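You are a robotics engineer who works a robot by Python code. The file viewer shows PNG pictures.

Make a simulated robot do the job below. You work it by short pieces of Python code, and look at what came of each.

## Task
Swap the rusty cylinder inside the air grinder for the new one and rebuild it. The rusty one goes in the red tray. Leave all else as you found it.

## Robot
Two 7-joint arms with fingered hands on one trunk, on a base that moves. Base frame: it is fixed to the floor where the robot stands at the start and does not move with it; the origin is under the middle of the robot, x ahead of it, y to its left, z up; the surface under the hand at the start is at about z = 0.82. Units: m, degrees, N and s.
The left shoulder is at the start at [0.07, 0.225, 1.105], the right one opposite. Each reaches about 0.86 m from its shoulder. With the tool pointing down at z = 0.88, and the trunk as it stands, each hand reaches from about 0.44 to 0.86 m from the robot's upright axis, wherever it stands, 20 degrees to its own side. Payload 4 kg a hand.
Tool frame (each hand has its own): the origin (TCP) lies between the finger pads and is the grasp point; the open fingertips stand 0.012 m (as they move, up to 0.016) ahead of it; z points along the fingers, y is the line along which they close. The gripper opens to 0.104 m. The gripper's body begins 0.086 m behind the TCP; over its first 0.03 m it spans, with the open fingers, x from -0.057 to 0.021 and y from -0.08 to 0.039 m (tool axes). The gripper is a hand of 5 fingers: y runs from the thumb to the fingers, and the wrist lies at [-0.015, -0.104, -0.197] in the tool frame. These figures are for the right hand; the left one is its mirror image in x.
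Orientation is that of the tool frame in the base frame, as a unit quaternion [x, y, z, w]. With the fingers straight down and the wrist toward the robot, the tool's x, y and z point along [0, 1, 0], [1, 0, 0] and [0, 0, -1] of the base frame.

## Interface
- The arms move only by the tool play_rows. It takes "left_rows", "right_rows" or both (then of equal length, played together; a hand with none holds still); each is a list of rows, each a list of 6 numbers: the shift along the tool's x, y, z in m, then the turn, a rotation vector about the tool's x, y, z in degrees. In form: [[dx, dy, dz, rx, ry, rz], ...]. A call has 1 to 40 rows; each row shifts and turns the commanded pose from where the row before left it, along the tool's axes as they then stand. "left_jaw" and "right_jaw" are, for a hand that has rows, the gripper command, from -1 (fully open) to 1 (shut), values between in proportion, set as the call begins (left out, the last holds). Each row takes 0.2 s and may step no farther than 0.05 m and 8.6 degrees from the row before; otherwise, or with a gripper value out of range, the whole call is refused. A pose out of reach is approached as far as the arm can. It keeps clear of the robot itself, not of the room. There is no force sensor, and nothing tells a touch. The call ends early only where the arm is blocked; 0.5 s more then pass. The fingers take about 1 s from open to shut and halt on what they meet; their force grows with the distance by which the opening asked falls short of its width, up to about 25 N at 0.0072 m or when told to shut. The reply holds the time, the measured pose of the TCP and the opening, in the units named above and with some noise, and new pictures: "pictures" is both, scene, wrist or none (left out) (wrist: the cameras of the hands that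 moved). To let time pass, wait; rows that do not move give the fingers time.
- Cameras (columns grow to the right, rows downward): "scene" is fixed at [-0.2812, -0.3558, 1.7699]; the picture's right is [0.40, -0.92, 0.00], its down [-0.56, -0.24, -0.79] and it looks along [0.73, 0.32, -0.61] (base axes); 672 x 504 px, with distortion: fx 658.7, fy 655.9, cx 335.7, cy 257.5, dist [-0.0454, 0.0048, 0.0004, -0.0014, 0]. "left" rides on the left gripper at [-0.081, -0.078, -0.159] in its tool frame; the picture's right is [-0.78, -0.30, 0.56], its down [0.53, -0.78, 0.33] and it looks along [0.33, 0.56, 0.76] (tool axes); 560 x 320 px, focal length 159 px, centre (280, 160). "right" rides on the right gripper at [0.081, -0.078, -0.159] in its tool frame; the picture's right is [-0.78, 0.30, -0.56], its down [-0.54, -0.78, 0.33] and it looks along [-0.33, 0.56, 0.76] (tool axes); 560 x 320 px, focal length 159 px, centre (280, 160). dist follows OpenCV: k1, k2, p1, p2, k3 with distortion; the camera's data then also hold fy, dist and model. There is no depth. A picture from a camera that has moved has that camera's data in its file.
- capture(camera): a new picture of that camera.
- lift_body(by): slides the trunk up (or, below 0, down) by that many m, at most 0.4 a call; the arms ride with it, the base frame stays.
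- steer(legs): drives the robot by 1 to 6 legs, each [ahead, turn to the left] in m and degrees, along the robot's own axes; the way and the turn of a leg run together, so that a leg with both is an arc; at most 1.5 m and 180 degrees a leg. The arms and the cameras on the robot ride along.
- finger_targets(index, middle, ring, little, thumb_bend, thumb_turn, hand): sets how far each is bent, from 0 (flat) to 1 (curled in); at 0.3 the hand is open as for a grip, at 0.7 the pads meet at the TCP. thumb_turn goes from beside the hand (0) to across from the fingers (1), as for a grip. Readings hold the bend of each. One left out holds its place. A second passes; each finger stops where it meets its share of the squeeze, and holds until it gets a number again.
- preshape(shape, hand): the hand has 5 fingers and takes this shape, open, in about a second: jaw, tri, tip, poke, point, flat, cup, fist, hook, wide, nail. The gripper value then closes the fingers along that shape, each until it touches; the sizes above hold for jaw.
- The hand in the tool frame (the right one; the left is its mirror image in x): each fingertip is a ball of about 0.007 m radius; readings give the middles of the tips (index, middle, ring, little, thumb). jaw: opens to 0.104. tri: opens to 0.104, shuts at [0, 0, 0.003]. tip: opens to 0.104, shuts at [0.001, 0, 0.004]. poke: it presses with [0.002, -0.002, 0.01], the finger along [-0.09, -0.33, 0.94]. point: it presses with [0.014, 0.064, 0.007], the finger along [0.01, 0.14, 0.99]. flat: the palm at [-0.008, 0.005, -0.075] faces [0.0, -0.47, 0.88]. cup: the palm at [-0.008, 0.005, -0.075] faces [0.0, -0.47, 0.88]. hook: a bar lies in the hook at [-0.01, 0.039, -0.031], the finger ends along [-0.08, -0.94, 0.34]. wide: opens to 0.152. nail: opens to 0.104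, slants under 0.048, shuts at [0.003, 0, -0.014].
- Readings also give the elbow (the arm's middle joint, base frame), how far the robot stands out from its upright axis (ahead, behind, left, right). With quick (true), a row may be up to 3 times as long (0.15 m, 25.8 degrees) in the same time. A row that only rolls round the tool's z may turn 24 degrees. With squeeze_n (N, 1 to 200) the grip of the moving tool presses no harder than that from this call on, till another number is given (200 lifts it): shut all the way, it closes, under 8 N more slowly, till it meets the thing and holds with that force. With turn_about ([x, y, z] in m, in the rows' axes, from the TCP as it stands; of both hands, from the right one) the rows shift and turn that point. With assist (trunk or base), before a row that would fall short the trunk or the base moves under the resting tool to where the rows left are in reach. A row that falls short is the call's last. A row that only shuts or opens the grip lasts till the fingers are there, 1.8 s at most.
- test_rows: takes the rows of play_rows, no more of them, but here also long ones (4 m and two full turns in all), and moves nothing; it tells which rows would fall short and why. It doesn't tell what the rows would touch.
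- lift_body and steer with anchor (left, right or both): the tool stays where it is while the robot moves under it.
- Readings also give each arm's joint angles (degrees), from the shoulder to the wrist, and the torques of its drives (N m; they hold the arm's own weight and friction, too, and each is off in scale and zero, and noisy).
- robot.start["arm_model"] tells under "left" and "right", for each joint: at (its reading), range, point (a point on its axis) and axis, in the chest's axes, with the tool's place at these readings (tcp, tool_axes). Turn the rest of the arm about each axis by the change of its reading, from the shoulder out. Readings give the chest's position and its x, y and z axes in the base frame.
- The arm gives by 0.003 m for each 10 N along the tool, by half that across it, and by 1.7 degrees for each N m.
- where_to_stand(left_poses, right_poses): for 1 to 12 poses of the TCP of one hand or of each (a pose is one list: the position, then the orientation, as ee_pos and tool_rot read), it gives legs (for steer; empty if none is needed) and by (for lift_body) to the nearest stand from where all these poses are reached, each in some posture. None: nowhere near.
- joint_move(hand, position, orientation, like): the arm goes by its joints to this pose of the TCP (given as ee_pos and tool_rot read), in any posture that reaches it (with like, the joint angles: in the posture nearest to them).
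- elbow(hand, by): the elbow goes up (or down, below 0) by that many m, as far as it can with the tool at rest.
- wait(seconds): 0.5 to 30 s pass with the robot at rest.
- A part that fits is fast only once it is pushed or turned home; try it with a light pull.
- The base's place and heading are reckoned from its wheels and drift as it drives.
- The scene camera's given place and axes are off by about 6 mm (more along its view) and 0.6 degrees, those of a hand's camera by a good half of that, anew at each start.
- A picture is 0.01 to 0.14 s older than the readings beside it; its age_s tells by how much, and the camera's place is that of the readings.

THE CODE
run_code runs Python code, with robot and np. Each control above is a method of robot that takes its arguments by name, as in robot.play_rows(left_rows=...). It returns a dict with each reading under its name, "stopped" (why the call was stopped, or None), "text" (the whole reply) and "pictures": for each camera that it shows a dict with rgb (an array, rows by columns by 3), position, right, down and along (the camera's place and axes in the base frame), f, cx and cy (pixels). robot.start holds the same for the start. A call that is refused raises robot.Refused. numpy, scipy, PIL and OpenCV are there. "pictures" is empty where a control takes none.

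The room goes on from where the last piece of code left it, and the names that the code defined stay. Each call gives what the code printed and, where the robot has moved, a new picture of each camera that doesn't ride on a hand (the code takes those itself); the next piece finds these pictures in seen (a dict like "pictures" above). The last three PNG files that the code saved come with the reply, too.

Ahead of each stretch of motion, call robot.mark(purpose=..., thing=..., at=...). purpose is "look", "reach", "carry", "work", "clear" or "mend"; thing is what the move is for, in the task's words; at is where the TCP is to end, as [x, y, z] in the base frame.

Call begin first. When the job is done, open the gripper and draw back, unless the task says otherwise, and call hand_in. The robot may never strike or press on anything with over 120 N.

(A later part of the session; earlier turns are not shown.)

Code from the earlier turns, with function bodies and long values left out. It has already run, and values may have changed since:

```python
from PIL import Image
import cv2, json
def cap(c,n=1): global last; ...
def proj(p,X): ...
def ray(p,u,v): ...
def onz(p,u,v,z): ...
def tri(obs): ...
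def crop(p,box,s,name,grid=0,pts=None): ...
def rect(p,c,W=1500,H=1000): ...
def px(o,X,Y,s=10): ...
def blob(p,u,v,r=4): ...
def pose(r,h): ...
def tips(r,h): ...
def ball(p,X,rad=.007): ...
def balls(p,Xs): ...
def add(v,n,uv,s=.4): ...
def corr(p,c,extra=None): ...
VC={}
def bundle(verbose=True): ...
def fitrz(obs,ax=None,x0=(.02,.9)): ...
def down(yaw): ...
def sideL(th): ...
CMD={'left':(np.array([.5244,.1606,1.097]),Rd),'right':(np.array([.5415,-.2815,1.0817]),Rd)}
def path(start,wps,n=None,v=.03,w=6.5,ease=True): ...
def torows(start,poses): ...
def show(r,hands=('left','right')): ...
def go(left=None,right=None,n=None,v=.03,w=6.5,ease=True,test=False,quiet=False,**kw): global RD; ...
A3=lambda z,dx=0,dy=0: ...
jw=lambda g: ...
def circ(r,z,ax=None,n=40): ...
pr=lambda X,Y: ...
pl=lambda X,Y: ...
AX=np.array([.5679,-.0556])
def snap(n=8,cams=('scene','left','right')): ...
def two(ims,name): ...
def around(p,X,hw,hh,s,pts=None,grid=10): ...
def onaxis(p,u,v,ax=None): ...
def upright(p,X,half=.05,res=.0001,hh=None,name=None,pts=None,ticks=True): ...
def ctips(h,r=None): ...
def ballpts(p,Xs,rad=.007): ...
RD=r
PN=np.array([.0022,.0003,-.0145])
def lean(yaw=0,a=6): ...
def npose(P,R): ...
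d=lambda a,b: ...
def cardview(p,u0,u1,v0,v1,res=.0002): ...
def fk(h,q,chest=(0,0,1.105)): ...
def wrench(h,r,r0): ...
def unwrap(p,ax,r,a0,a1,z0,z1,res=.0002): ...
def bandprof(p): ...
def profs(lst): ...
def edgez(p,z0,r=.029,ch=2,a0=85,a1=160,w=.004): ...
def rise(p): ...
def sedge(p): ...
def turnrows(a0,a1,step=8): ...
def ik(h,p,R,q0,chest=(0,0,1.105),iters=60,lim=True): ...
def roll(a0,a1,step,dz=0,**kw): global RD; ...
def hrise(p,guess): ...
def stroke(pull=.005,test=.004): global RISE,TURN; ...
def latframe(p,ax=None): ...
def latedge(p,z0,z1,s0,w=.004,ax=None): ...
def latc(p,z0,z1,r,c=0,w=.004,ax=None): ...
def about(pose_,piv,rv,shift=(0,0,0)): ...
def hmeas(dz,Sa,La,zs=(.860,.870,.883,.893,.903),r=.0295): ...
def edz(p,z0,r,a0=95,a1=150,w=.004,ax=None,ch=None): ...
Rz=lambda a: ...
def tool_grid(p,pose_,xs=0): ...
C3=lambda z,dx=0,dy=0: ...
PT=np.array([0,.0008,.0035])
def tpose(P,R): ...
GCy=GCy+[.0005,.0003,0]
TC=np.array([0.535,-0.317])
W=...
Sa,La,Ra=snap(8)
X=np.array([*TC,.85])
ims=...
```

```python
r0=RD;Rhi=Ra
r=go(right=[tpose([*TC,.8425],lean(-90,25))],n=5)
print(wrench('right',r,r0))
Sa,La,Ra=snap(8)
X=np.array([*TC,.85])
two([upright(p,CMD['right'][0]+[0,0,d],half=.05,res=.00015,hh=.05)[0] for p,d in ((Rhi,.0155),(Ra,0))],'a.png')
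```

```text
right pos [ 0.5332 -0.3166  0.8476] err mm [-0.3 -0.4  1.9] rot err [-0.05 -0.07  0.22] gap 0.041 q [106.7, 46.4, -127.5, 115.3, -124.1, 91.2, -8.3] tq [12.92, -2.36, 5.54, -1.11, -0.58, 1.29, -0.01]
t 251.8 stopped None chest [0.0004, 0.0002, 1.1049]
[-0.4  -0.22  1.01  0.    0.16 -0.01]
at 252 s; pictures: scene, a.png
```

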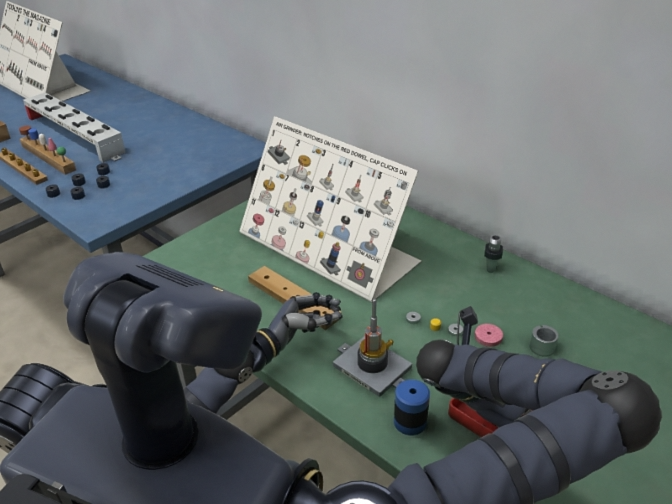

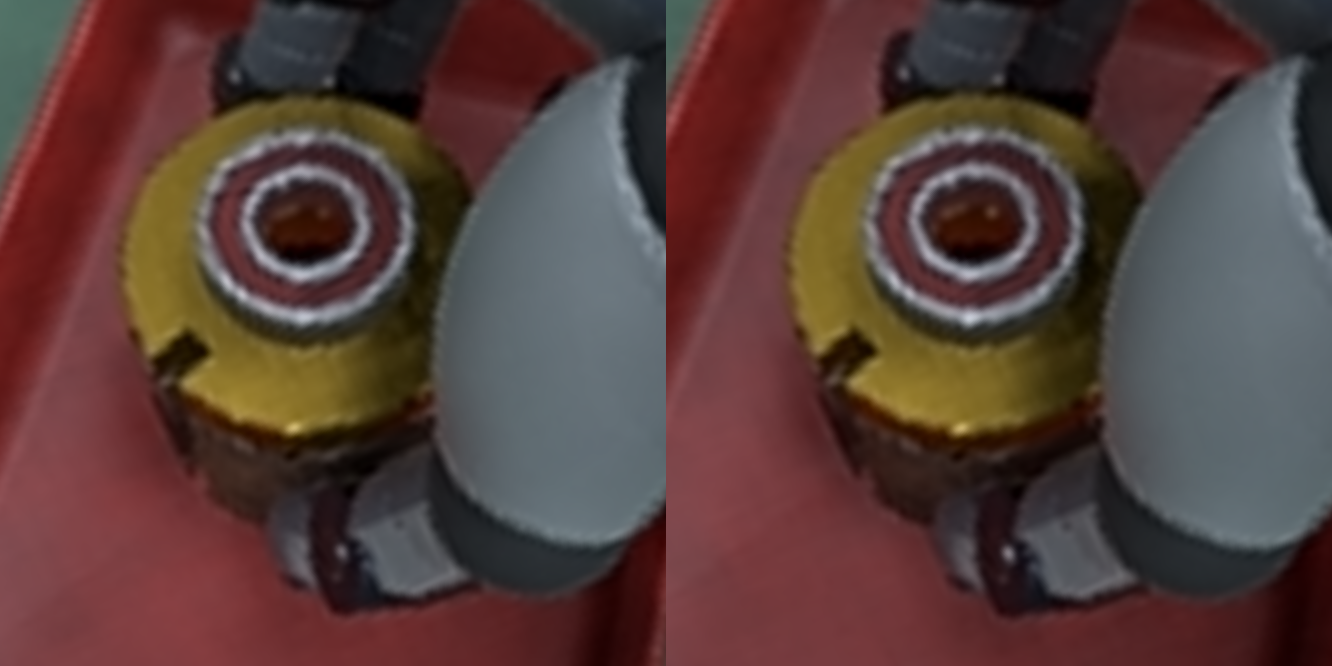

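```python
r1=RD;Rmid=Ra
r=go(right=[tpose([*TC,.840],lean(-90,25))],n=2)
print(wrench('right',r,r0),wrench('right',r,r1),r['right_fingertips'])
Sa,La,Ra=snap(8)
a=Rmid['rgbf'];b=Ra['rgbf']
Image.fromarray(np.clip(128+3*(b-a),0,255).astype(np.uint8)).resize((1120,640),Image.BICUBIC).save('d.png')
```

```text
right pos [ 0.5345 -0.3172  0.8471] err mm [ 1.  -1.   3.9] rot err [-0.   -0.07 -0.  ] gap 0.041 q [106.7, 46.5, -127.6, 115.4, -124.2, 91.2, -8.3] tq [12.41, -2.2, 5.51, -1.0, -0.56, 1.18, -0.06]
t 252.2 stopped None chest [0.0003, 0.0003, 1.1049]
[-0.54 -0.57  0.28  0.1   0.1   0.13] [-0.15 -0.36 -0.73  0.09 -0.06  0.14] [[0.0083, 0.0264, 0.0042], [-0.009, 0.0268, 0.0043], [-0.0258, -0.0049, -0.0642], [-0.0374, -0.0065, -0.0696], [-0.0004, -0.0311, 0.0028]]
at 252 s; pictures: scene, d.png
```

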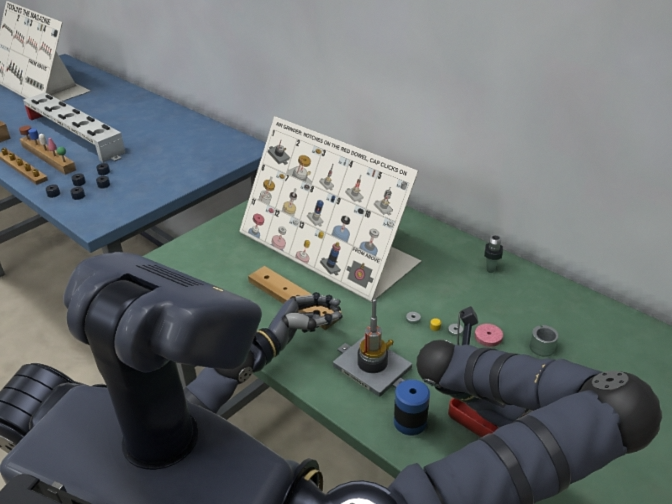

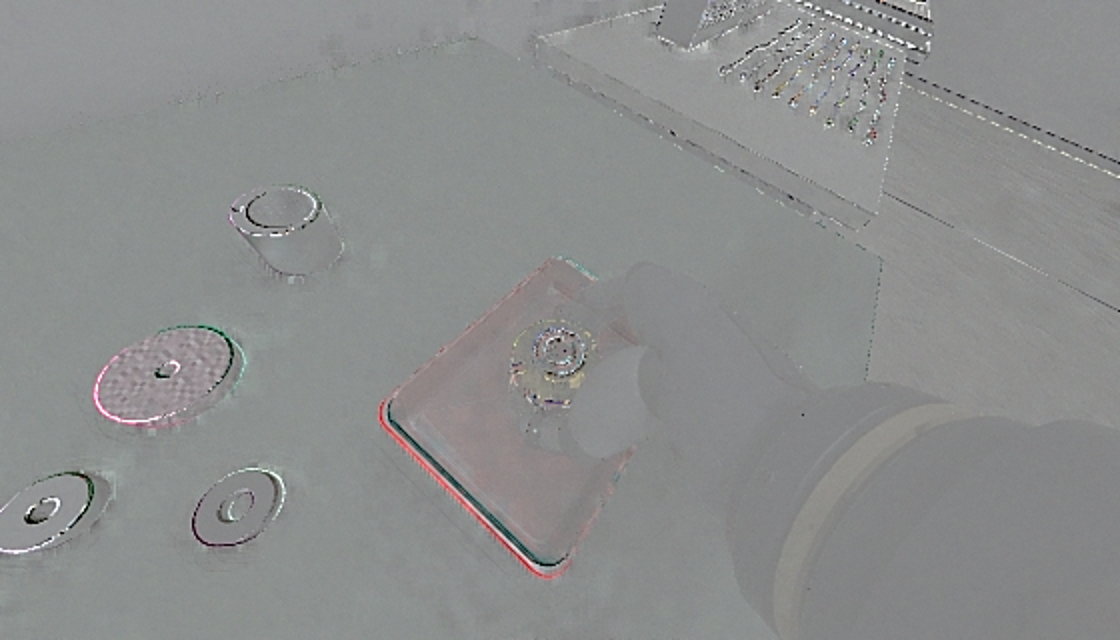

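```python
def topview(p,c,z,half=.04,res=.0001,pts=None,gain=1.):
    """orthorectified view on plane z: up=+x, left=+y"""
    from PIL import ImageDraw
    n=int(2*half/res);xx,yy=np.meshgrid((np.arange(n)-n/2)*res,(np.arange(n)-n/2)*res)
    P=np.stack([c[0]-yy.ravel(),c[1]-xx.ravel(),np.full(n*n,z)],1)
    uv=proj(p,P).astype(np.float32).reshape(n,n,2)
    im=Image.fromarray(np.clip(cv2.remap(p['rgbf'],uv[...,0],uv[...,1],cv2.INTER_CUBIC)*gain,0,255).astype(np.uint8))
    d=ImageDraw.Draw(im)
    if pts is not None:
        for X in pts:
            u=n/2-(X[1]-c[1])/res;v=n/2-(X[0]-c[0])/res;d.ellipse([u-1,v-1,u+1,v+1],fill='cyan')
    return im
NC=np.array([0.7455,-0.354])
def spoke(c,az,z,r0=0,r1=.032,n=12):
    r=np.linspace(r0,r1,n);a=np.radians(az);return np.stack([c[0]+r*np.cos(a),c[1]+r*np.sin(a),z+0*r],1)
pts=np.vstack([circ(.0245,.86,NC),spoke(NC,37,.86)])
two([topview(p,NC,.86,.04,.00015,pts) for p in (Sa,Ra,Rhi)],'a.png')
```

```text
at 252 s; pictures: a.png
```

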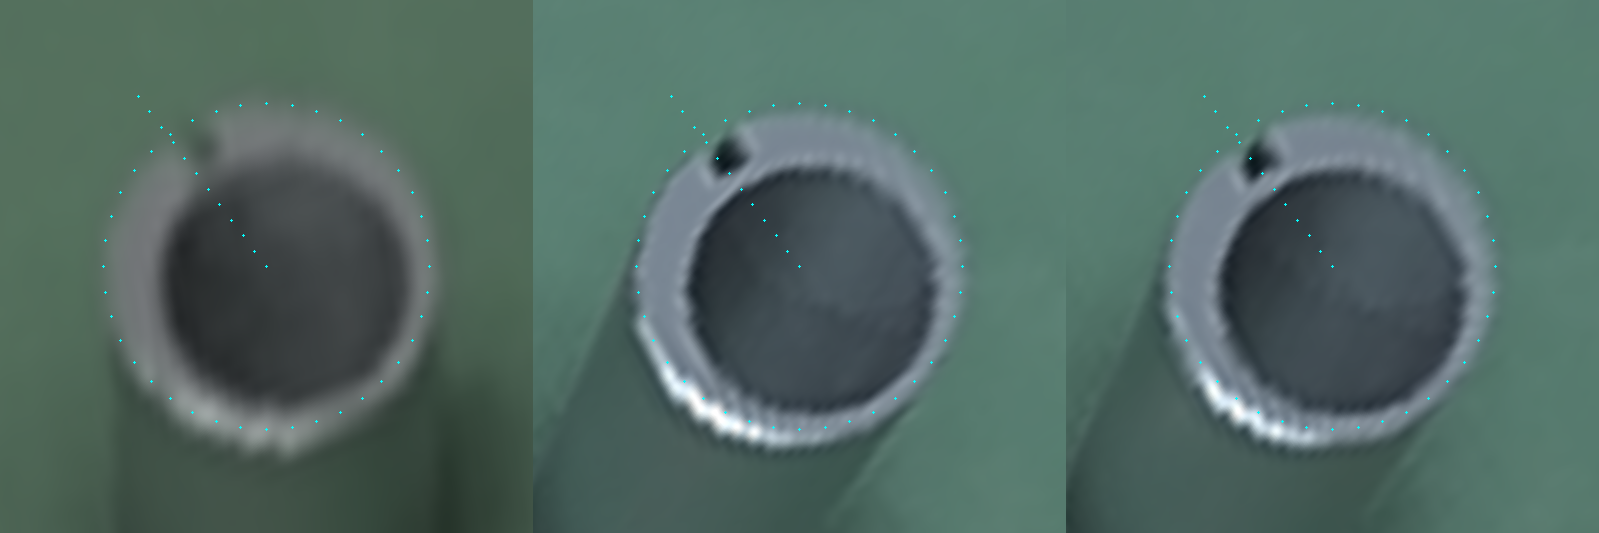

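```python
NC=np.array([0.7435,-0.354])
def wnc(y): return [tpose([*TC,.875],lean(-90,25)),tpose([TC[0]+.01,TC[1],.91],lean(-90,25)),tpose([.63,-.335,.925],lean((y-90)/2,25)),tpose([NC[0]-.01,NC[1],.905],lean(y,25)),tpose([*NC,.875],lean(y,25)),tpose([*NC,.847],lean(y,25))]
for y in (-100,-110,-120):
    go(right=wnc(y),test=True)
```

```text
14 every row is in reach
right fingertips at the last pose, as now bent (base frame): [[0.747, -0.382, 0.852], [0.731, -0.379, 0.844], [0.692, -0.34, 0.9], [0.681, -0.337, 0.9], [0.748, -0.324, 0.849]]
14 every row is in reach
right fingertips at the last pose, as now bent (base frame): [[0.742, -0.382, 0.852], [0.727, -0.377, 0.844], [0.696, -0.332, 0.9], [0.685, -0.326, 0.9], [0.754, -0.325, 0.849]]
14 right hand would fall short: row 13 (row 13: the arm is stretched; short by 0.009 m and 0.0 degrees; the last pose is in reach with the trunk moved by -0.05 m; with assist the robot looks for a place from which the rows are in reach)
right fingertips at the last pose, as now bent (base frame): [[0.737, -0.382, 0.852], [0.723, -0.374, 0.844], [0.701, -0.324, 0.9], [0.691, -0.317, 0.9], [0.759, -0.327, 0.849]]
at 252 s; pictures: scene
```

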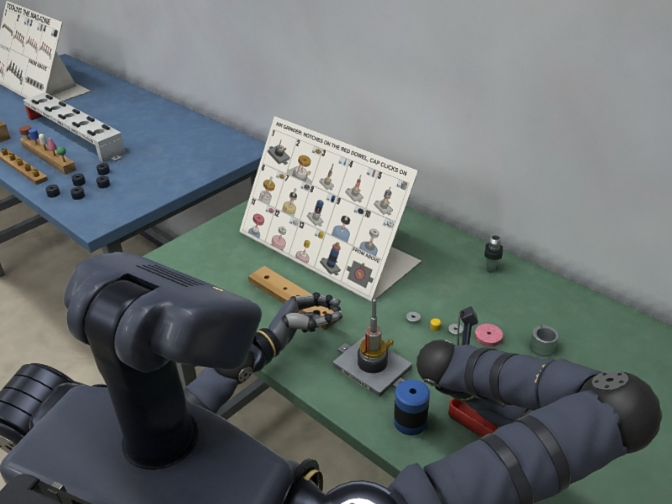

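```python
robot.mark(purpose="clear",thing="rusty cylinder in the red tray",at=[TC[0],TC[1],0.91])
r=go(right=[tpose([*TC,.8425],lean(-90,25))],n=2,right_jaw=jw(.068))
print(r['right_fingertips'])
Sa,La,Ra=snap(8);Rrel=Ra
two([upright(p,[*TC,.86],half=.06,res=.00018,hh=.06)[0] for p in (Rmid,Ra)],'a.png')
```

```text
right pos [ 0.5344 -0.316   0.8484] err mm [0.9 0.2 2.7] rot err [-0.   -0.07 -0.  ] gap 0.0537 q [106.8, 46.5, -127.5, 115.3, -124.2, 91.2, -8.4] tq [11.48, -2.06, 4.69, -0.89, -0.3, 0.9, -0.11]
t 253.1 stopped None chest [-0.0001, 0.0005, 1.105]
[[0.0087, 0.0338, 0.0029], [-0.0088, 0.034, 0.004], [-0.0257, -0.0061, -0.0641], [-0.0374, -0.0065, -0.0696], [0.0006, -0.0371, 0.0027]]
at 253 s; pictures: scene, a.png
```

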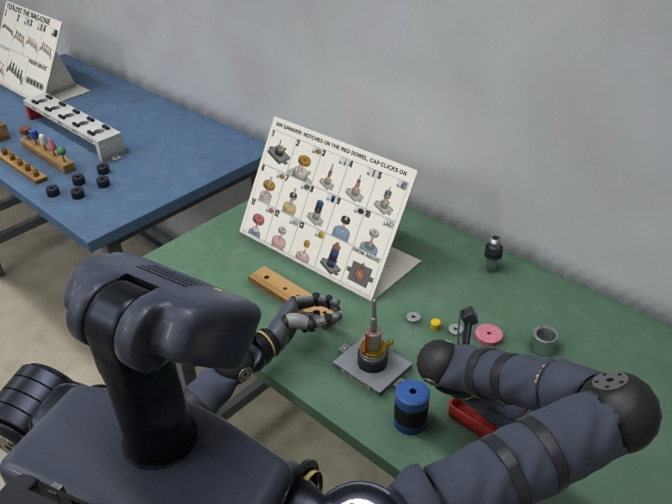

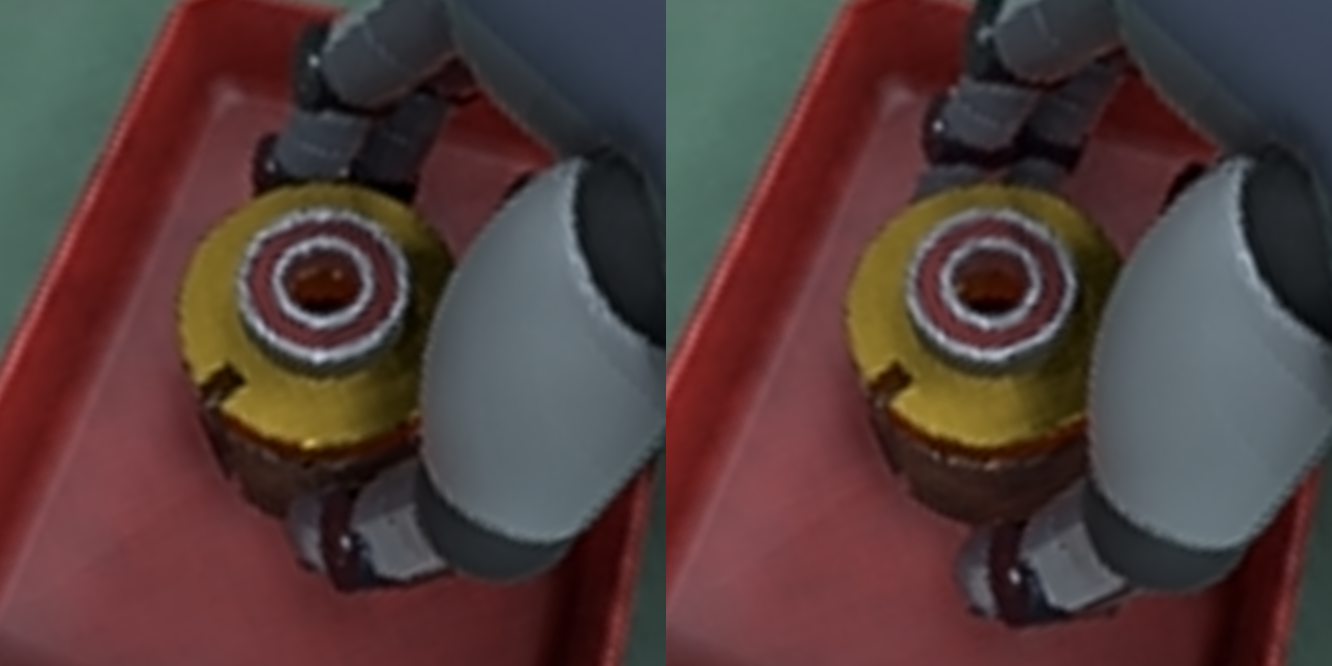

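```python
YP=-105
robot.mark(purpose="reach",thing="new cylinder",at=[NC[0],NC[1],0.85])
r=go(right=wnc(YP),n=17,right_jaw=jw(.070))
Sa,La,Ra=snap(8)
pts=np.vstack([circ(.0245,.86,NC),spoke(NC,30,.86)])
two([topview(p,NC,.86,.05,.00015,pts) for p in (Sa,Ra)],'a.png')
Image.fromarray(Ra['rgb']).resize((1120,640),Image.BICUBIC).save('r.png')
print(ctips('right').round(4))
```

```text
right pos [ 0.7433 -0.3535  0.8507] err mm [ 1.  -0.7  0.5] rot err [0.03 0.06 0.05] gap 0.0699 q [92.2, 18.3, -119.5, 42.4, -110.5, 81.2, -36.3] tq [16.9, -0.56, 2.64, -2.62, -0.52, 0.54, -0.07]
t 257.1 stopped None chest [0.0002, 0.0006, 1.1049]
[[ 0.741  -0.3956  0.8512]
 [ 0.7252 -0.3912  0.8432]
 [ 0.6989 -0.3341  0.8899]
 [ 0.6874 -0.329   0.8911]
 [ 0.755  -0.3108  0.8477]]
at 257 s; pictures: scene, a.png, r.png
```

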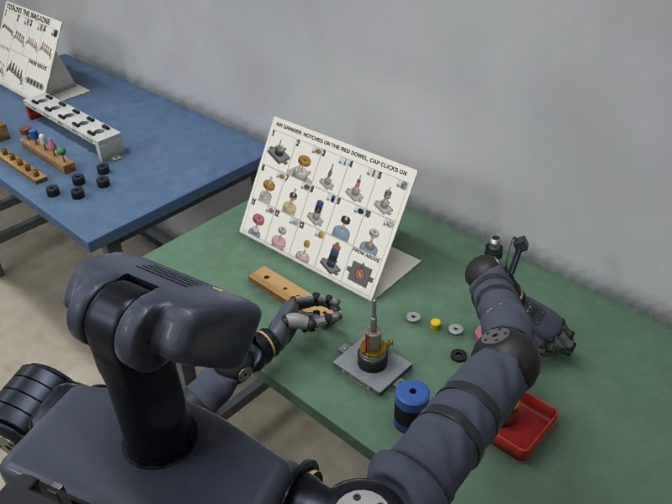

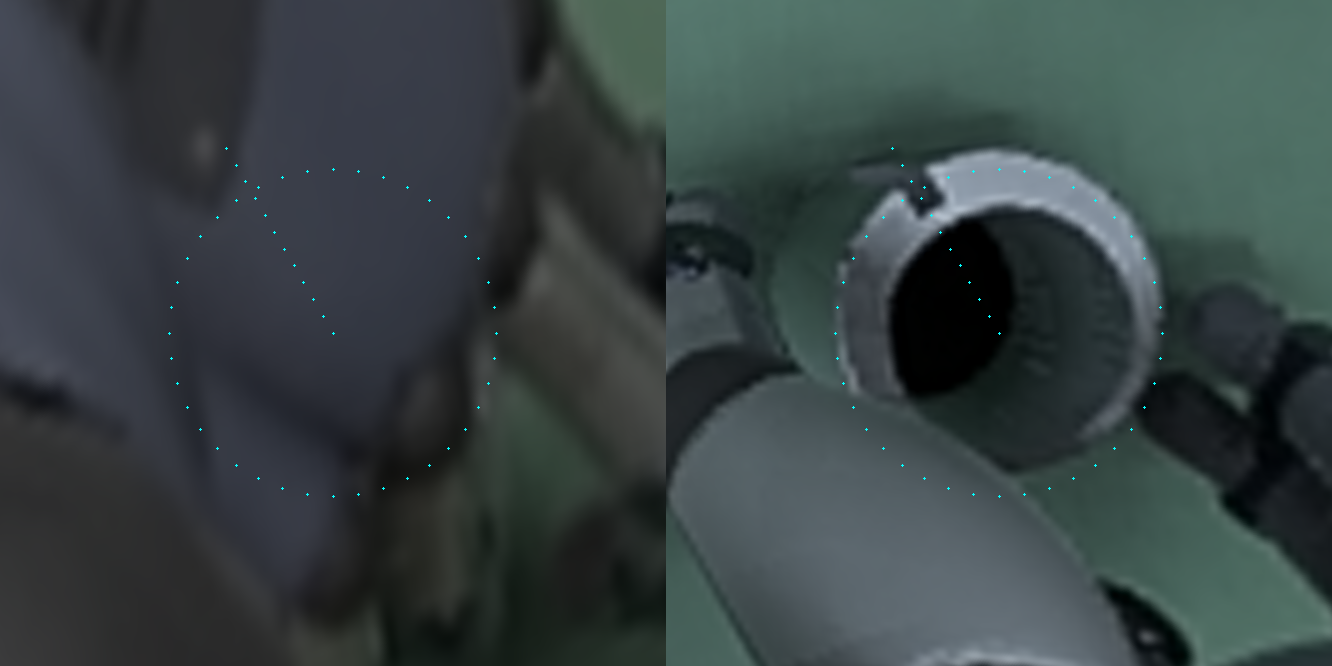

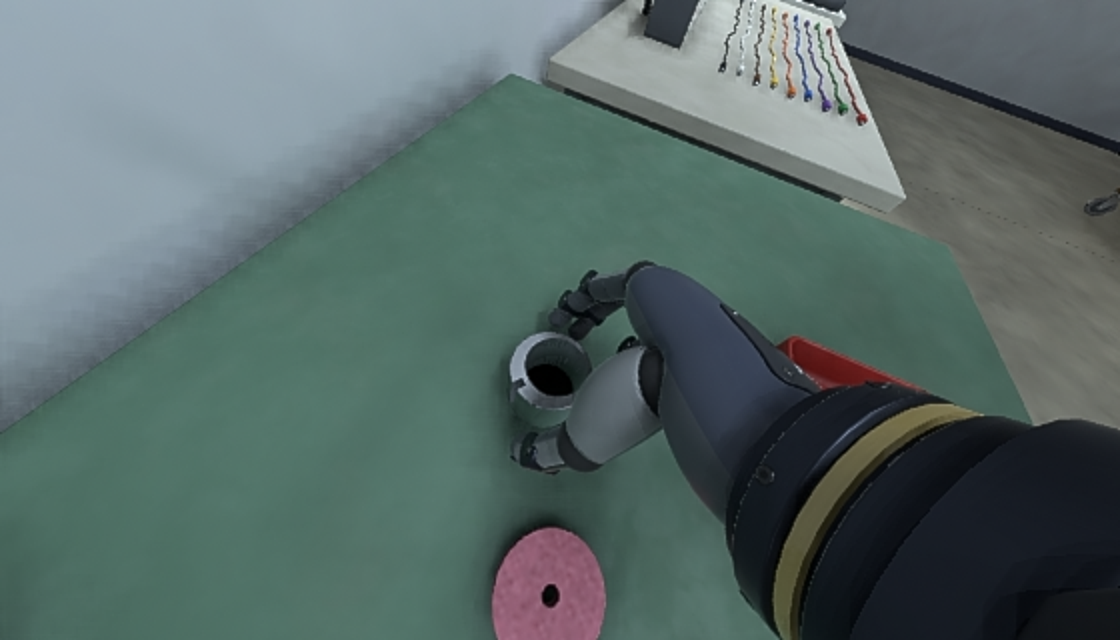

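```python
T=ctips('right')[[0,1,4]]
NC2=NC+[.003,0]
Ra['gain']=1.6
upright(Ra,[*NC,.85],half=.06,res=.00012,hh=.06,pts=np.vstack([ballpts(Ra,T),circ(.0245,.86,NC2),circ(.0245,.82,NC2)]),name='a.png')
print(Ra['position'], CMD['right'][0]+CMD['right'][1].apply([.081,-.078,-.159]))
```

```text
[ 0.76907216 -0.27767246  1.03033372] [ 0.76846905 -0.27911067  1.02850709]
at 257 s; pictures: a.png
```

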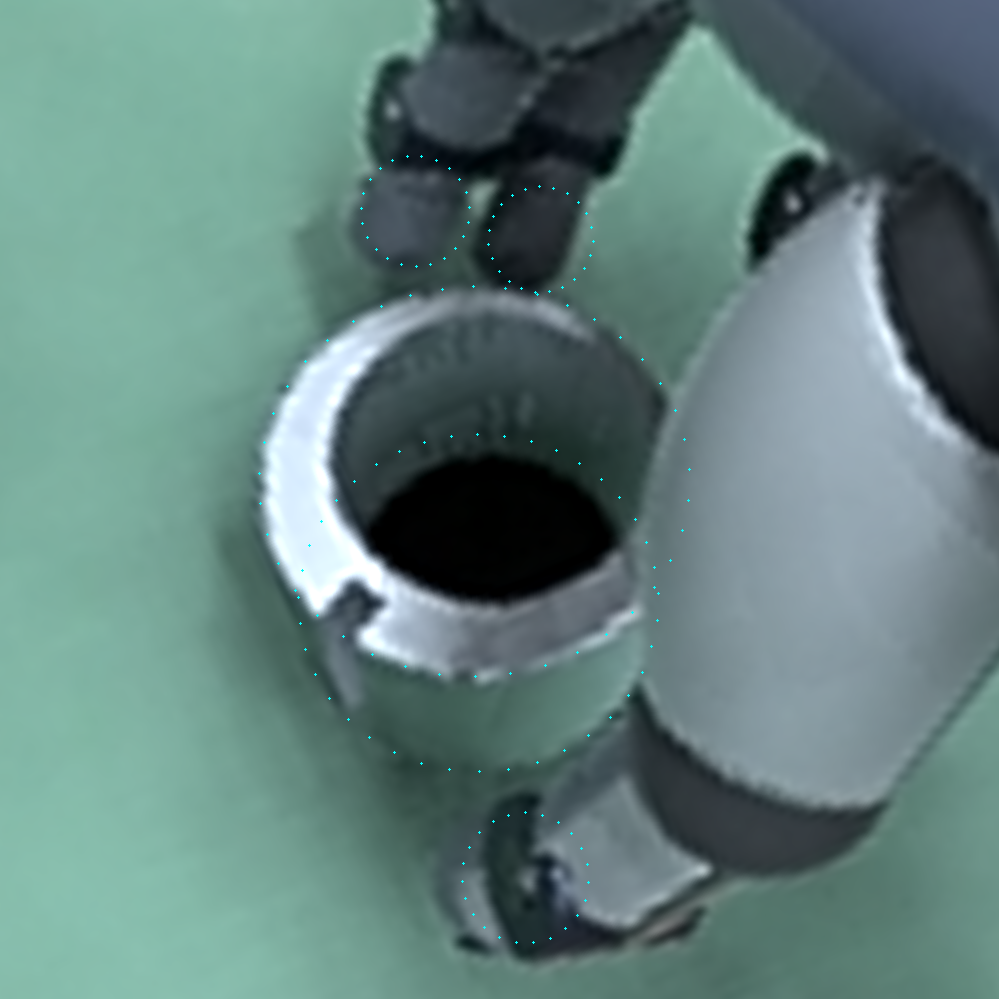

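```python
NCg=NC+[.0015,-.0003]
Rpre=Ra
r=go(right=[tpose([*NCg,.847],lean(YP,25))],n=1,right_jaw=1,squeeze_n=13)
print(r['right_fingertips'])
Sa,La,Ra=snap(8);Ra['gain']=1.5
T=ctips('right')[[0,1,4]]
upright(Ra,[*NC,.85],half=.05,res=.00012,hh=.05,pts=np.vstack([ballpts(Ra,T),circ(.0245,.86,NC2),circ(.0245,.82,NC2)]),name='a.png')
```

```text
right pos [ 0.7428 -0.3535  0.8515] err mm [-1.  -0.4  1.3] rot err [0.14 0.05 0.08] gap 0.0581 q [92.1, 18.1, -119.4, 41.6, -110.4, 81.1, -36.8] tq [16.45, -1.33, 2.8, -2.48, -0.46, 0.41, -0.05]
t 257.7 stopped None chest [-0.0, 0.0006, 1.1049]
[[0.0088, 0.0338, 0.0045], [-0.0084, 0.0355, 0.0038], [-0.0256, -0.0069, -0.0558], [-0.0363, -0.0088, -0.0621], [0.0007, -0.0381, 0.0032]]
at 258 s; pictures: scene, a.png
```

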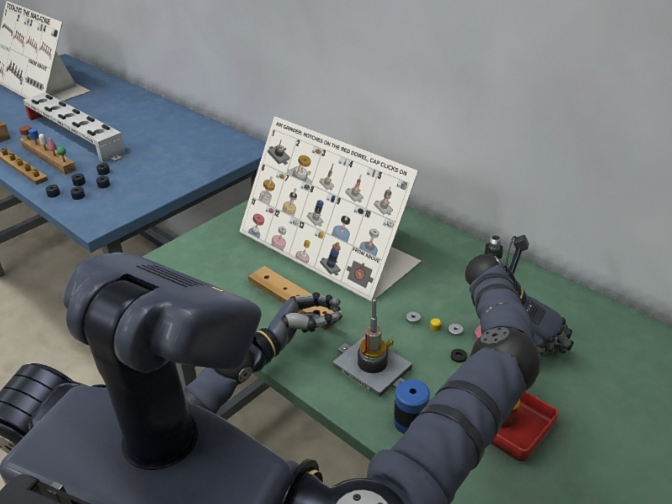

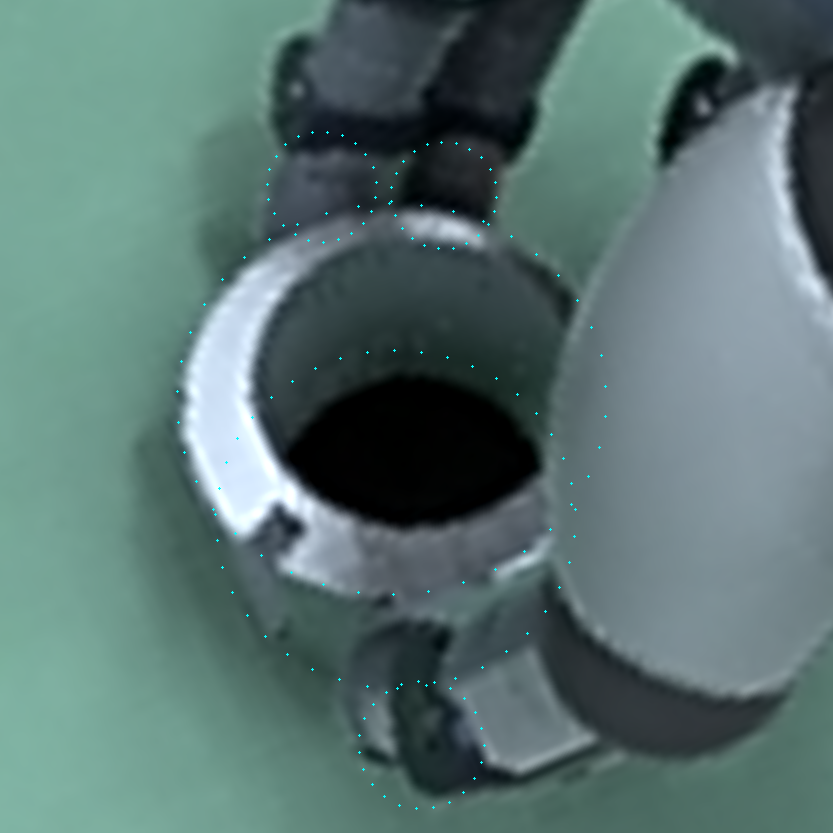

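```python
print(last['right_finger_gap'],last['right_fingertips'],last['right_ee_pos'])
YQ=25
PQ=C3(1.035)+[.0005,.0003,0]
W=[tpose([*NCg,.875],lean(YP,25)),tpose([.725,-.33,.94],lean(YP+12,25)),tpose([.65,-.21,1.02],lean(-40,25)),tpose([.585,-.09,1.045],lean(12,25)),tpose(PQ,lean(YQ,25))]
go(right=W,test=True)
```

```text
Traceback (most recent call last):
  File "code89", line 1, in <module>
    print(last['right_finger_gap'],last['right_fingertips'],last['right_ee_pos'])
          ~~~~^^^^^^^^^^^^^^^^^^^^
KeyError: 'right_finger_gap'
at 258 s; pictures: none, as the robot has not moved
```

```python
YQ=25
PQ=C3(1.035)+[.0005,.0003,0]
W=[tpose([*NCg,.875],lean(YP,25)),tpose([.725,-.33,.94],lean(YP+12,25)),tpose([.65,-.21,1.02],lean(-40,25)),tpose([.585,-.09,1.045],lean(12,25)),tpose(PQ,lean(YQ,25))]
go(right=W,test=True)
Ra,=snap(8,['right']);Ra['gain']=1.5
upright(Ra,[*NC,.85],half=.05,res=.00012,hh=.05,pts=np.vstack([circ(.0245,.86,NC2),circ(.0245,.82,NC2)]),name='a.png')
```

```text
27 every row is in reach
right fingertips at the last pose, as now bent (base frame): [[0.589, -0.038, 1.04], [0.597, -0.052, 1.032], [0.581, -0.103, 1.079], [0.585, -0.115, 1.081], [0.537, -0.071, 1.037]]
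at 258 s; pictures: scene, a.png
```

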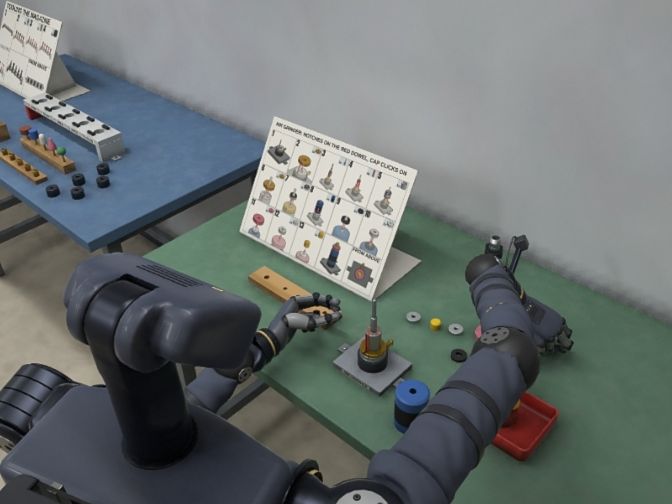

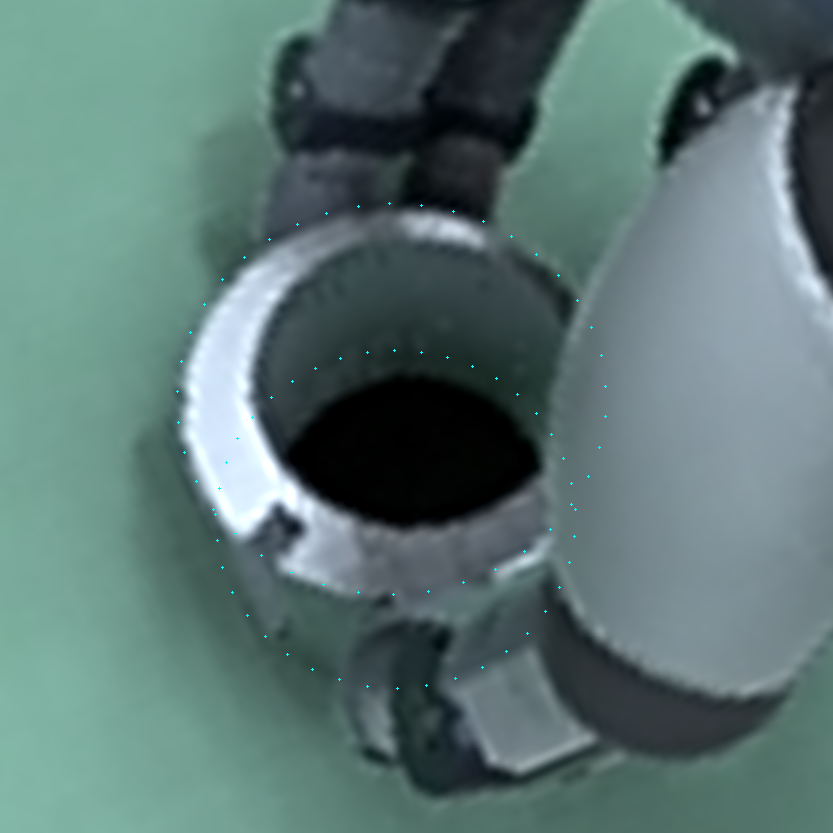

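```python
robot.mark(purpose="carry",thing="new cylinder onto the rotor, notch on the red dowel",at=list(C3(.90).round(4)))
Rg0=Ra;Cg0=CMD['right']
r=go(right=W,n=30)
print(r['right_fingertips'])
Sa,La,Ra=snap(8)
La['gain']=1.4;Ra['gain']=1.2
zb=1.008
pts=np.vstack([circ(.0245,zb),circ(.0245,zb+.04)])
two([upright(La,A3(.96),half=.05,res=.0002,hh=.11,pts=pts)[0],upright(Sa,A3(.96),half=.05,res=.0002,hh=.11,pts=pts)[0],upright(Ra,A3(1.03),half=.05,res=.00016,hh=.06,pts=pts)[0]],'a.png')
```

```text
right pos [ 0.568  -0.0575  1.0389] err mm [ 0.3 -0.   0.7] rot err [-0.03 -0.17 -0.1 ] gap 0.041 q [110.3, 41.4, -99.2, 96.0, -74.2, 49.0, -142.8] tq [13.69, -1.69, 7.14, -2.05, 0.15, -1.55, 0.0]
t 264.6 stopped None chest [-0.0002, -0.0004, 1.1037]
[[0.0087, 0.0267, 0.0038], [-0.0083, 0.0268, 0.0041], [-0.0252, -0.0034, -0.0657], [-0.0371, -0.0062, -0.0696], [0.0005, -0.0304, 0.0033]]
at 265 s; pictures: scene, a.png
```

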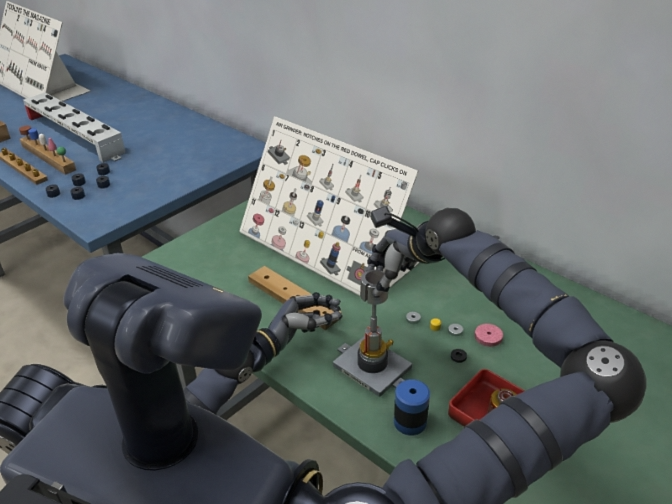

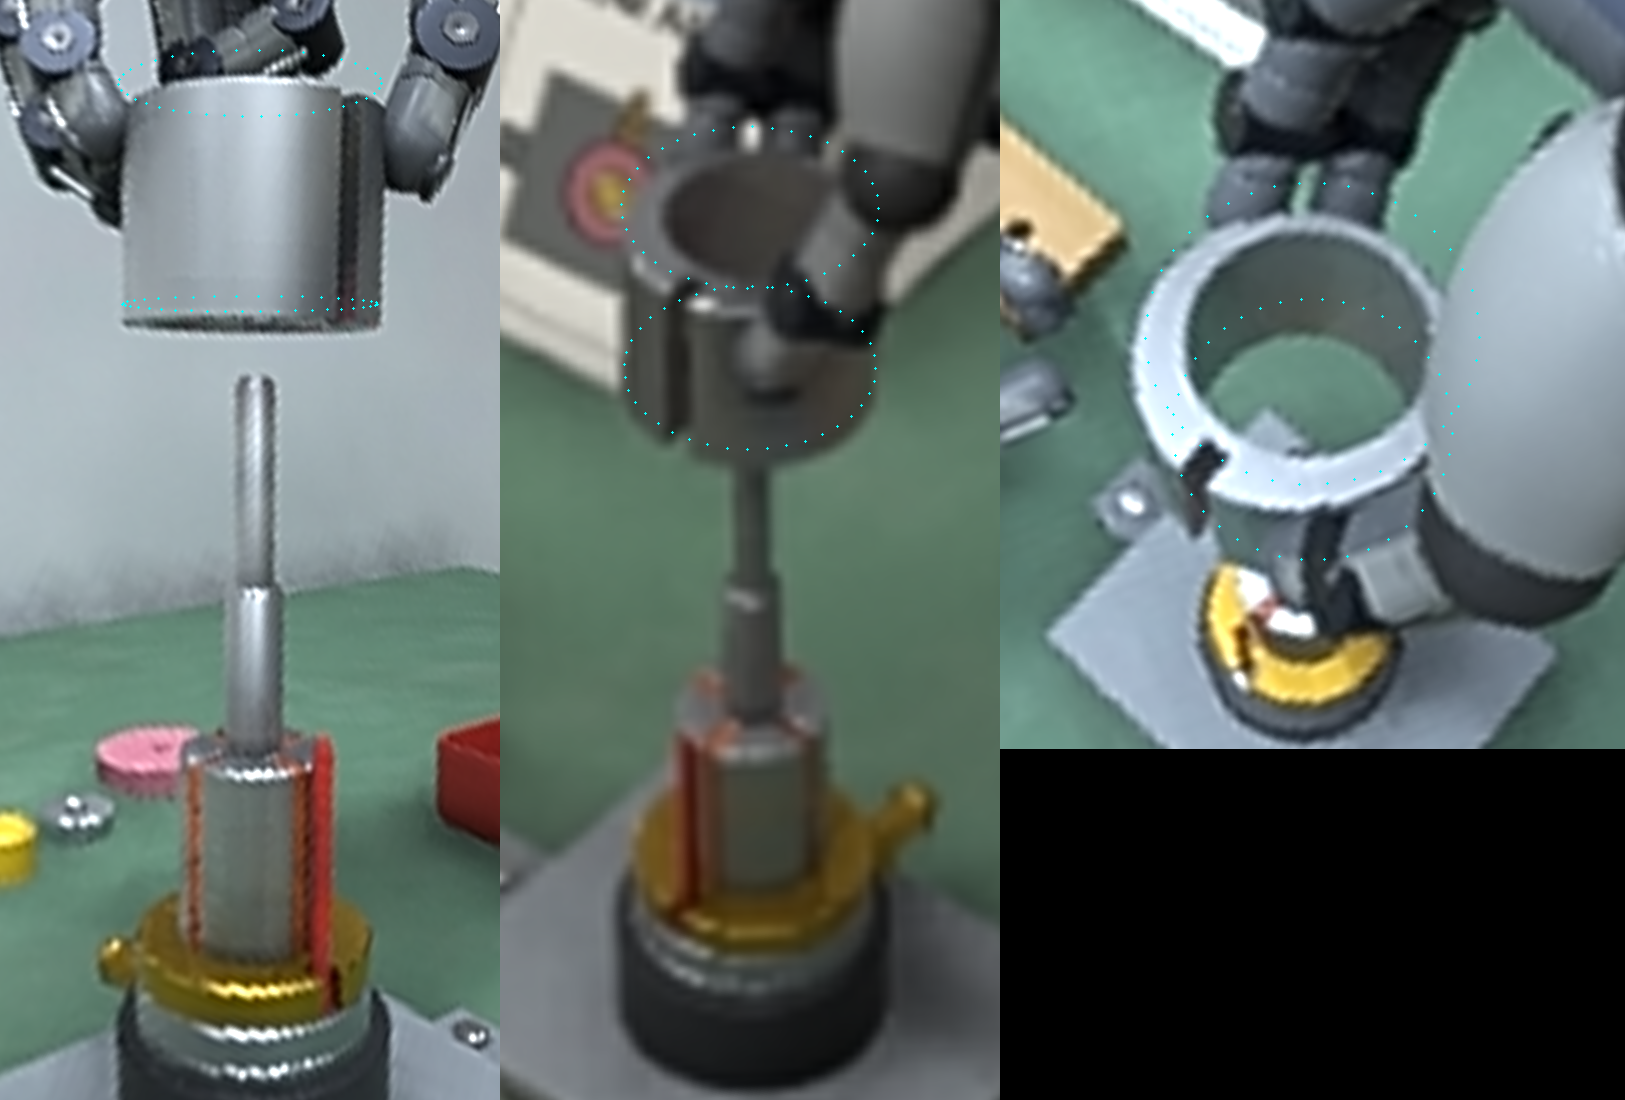

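```python
def rawcrop(p,box,s,g=1.):
    x0,y0,x1,y1=box
    return Image.fromarray(np.clip(p['rgbf']*g,0,255).astype(np.uint8)).crop(box).resize((int((x1-x0)*s),int((y1-y0)*s)),Image.BICUBIC)
two([rawcrop(p,(240,140,320,240),8,g) for p,g in ((Rg0,1.5),(Ra,1.1))],'a.png')
print('base',latc(La,.834,.850,.029),'cyl lo',latc(La,1.007,1.017,.0245),'spindle',latc(La,.975,.99,.004,w=.003),'shaft',latc(La,.925,.945,.006,w=.003))
print('S base',latc(Sa,.834,.850,.029),'cyl lo',latc(Sa,1.007,1.02,.0245))
```

```text
base (np.float64(0.68), np.float64(58.6)) cyl lo (np.float64(0.38), np.float64(49.8)) spindle (np.float64(-0.34), np.float64(5.1)) shaft (np.float64(0.5), np.float64(12.3))
S base (np.float64(0.7), np.float64(57.9)) cyl lo (np.float64(-0.29), np.float64(49.9))
at 265 s; pictures: a.png
```

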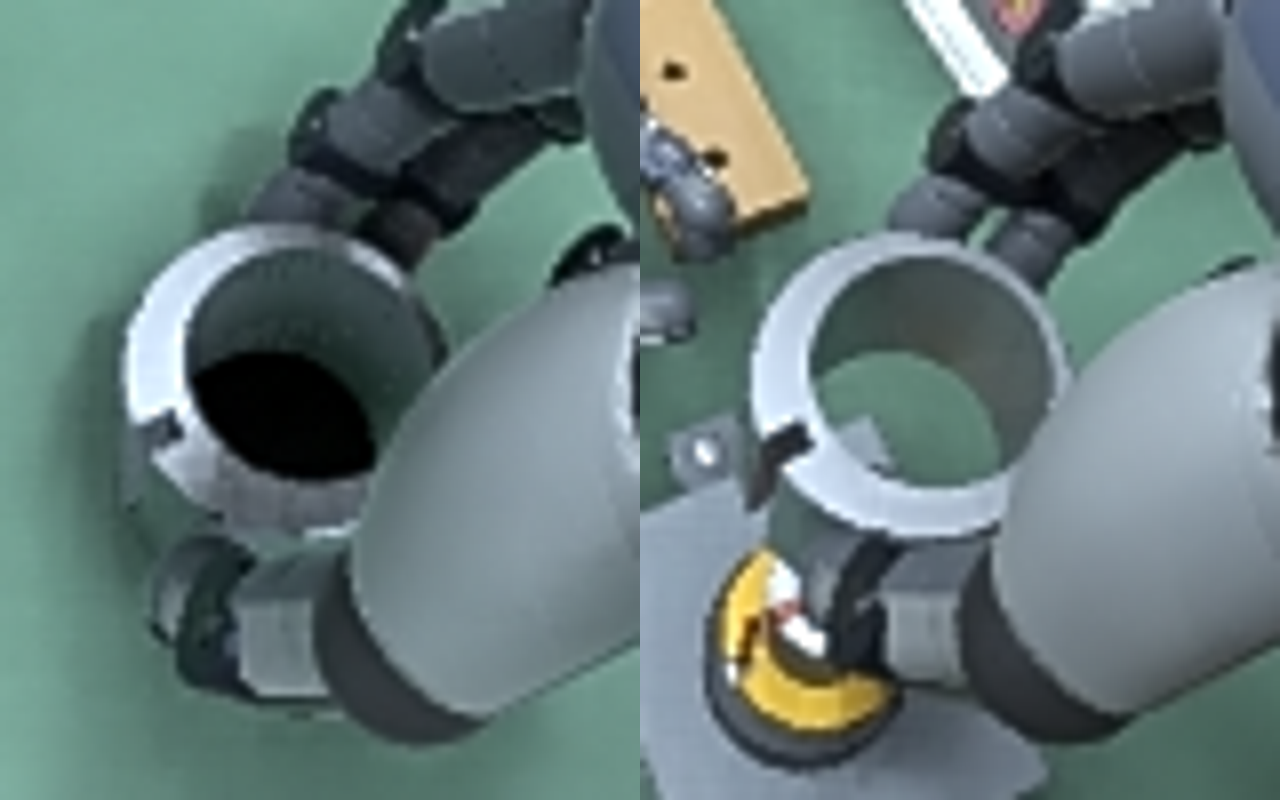

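```python
def uw(p,ax,r,a0,a1,z0,z1,res=.0001,g=1.,tick=5):
    from PIL import ImageDraw
    u=unwrap(p,ax,r,a0,a1,z0,z1,res);im=Image.fromarray(np.clip(u*g,0,255).astype(np.uint8));d=ImageDraw.Draw(im)
    for a in range(int(np.ceil(a0/tick)*tick),int(a1),tick):
        x=np.radians(a-a0)*r/res;d.line([x,0,x,8 if a%10 else 14],fill='cyan')
        if a%10==0: d.text((x+2,12),str(a),fill='cyan')
    for z in np.arange(np.ceil(z0*200)/200,z1,.005):
        y=(z1-z)/res;d.line([0,y,8,y],fill='cyan');d.text((10,y-5),'%.3f'%z,fill='cyan')
    return im
dL,aL=latframe(La);dS,aS=latframe(Sa);print(dL,aL,dS,aS)
def solve2(l,s): return np.linalg.solve(np.array([aL[:2],aS[:2]]),[l,s])
cb=AX+solve2(.00068,.0007);cc=AX+solve2(.00038,-.00029);print(cb,cc)
# dowel by triangulation of its lateral places
def latprof(p,z0,z1,s0,s1,ax=None):
    ax=AX if ax is None else ax
    d,a=latframe(p,ax);s=np.arange(s0,s1,.00005);zz=np.arange(z0,z1+1e-9,.0004)
    X=(np.r_[ax,0]+s[None,:,None]*a+zz[:,None,None]*np.array([0,0,1.])).reshape(-1,3)
    uv=proj(p,X).astype(np.float32).reshape(len(zz),len(s),2)
    return s,cv2.remap(p['rgbf'],uv[...,0].copy(),uv[...,1].copy(),cv2.INTER_CUBIC).mean(0)
two([uw(La,cc,.0245,130,190,.995,1.05,g=1.3),uw(La,cb,.022,130,190,.855,.925,g=1.3),uw(Sa,cc,.0245,130,190,.995,1.05,g=1.6),uw(Sa,cb,.022,130,190,.855,.925,g=1.6)],'a.png')
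```

```text
[ 0.5359172  -0.84427055  0.        ] [-0.84427055 -0.5359172   0.        ] [0.94377507 0.33058829 0.        ] [ 0.33058829 -0.94377507  0.        ]
[ 0.56762625 -0.05643759] [ 0.56737221 -0.0554776 ]
at 265 s; pictures: a.png
```

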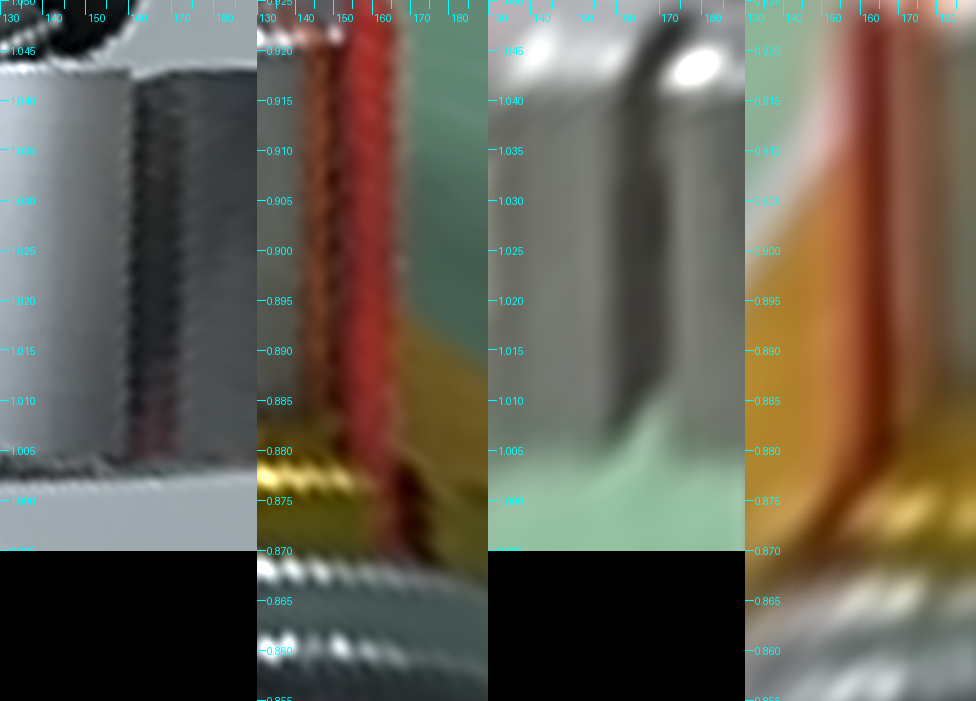

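```python
print(VC.keys())
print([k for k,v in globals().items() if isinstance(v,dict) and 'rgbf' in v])
two([uw(La,cb,r,80,190,.84,.94,res=.00012,g=1.3,tick=10) for r in (.029,.0245,.022,.015)],'a.png')
```

```text
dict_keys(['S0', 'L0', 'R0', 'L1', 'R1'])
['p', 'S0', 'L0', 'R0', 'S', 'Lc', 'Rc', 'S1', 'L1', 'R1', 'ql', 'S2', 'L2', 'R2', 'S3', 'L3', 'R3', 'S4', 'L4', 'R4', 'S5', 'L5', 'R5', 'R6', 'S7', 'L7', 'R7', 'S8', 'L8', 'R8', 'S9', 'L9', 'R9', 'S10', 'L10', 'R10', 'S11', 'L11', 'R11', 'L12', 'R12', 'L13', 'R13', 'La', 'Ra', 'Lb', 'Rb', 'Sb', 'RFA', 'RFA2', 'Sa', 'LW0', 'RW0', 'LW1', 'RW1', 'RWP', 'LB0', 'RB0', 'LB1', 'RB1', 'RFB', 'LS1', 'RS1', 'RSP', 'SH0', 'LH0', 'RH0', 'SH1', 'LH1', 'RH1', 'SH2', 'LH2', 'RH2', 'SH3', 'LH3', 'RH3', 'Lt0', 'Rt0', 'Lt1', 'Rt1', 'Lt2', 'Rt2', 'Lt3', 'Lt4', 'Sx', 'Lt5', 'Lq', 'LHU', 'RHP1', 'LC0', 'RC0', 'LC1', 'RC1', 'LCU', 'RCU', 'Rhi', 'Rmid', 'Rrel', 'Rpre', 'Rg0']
at 265 s; pictures: a.png
```

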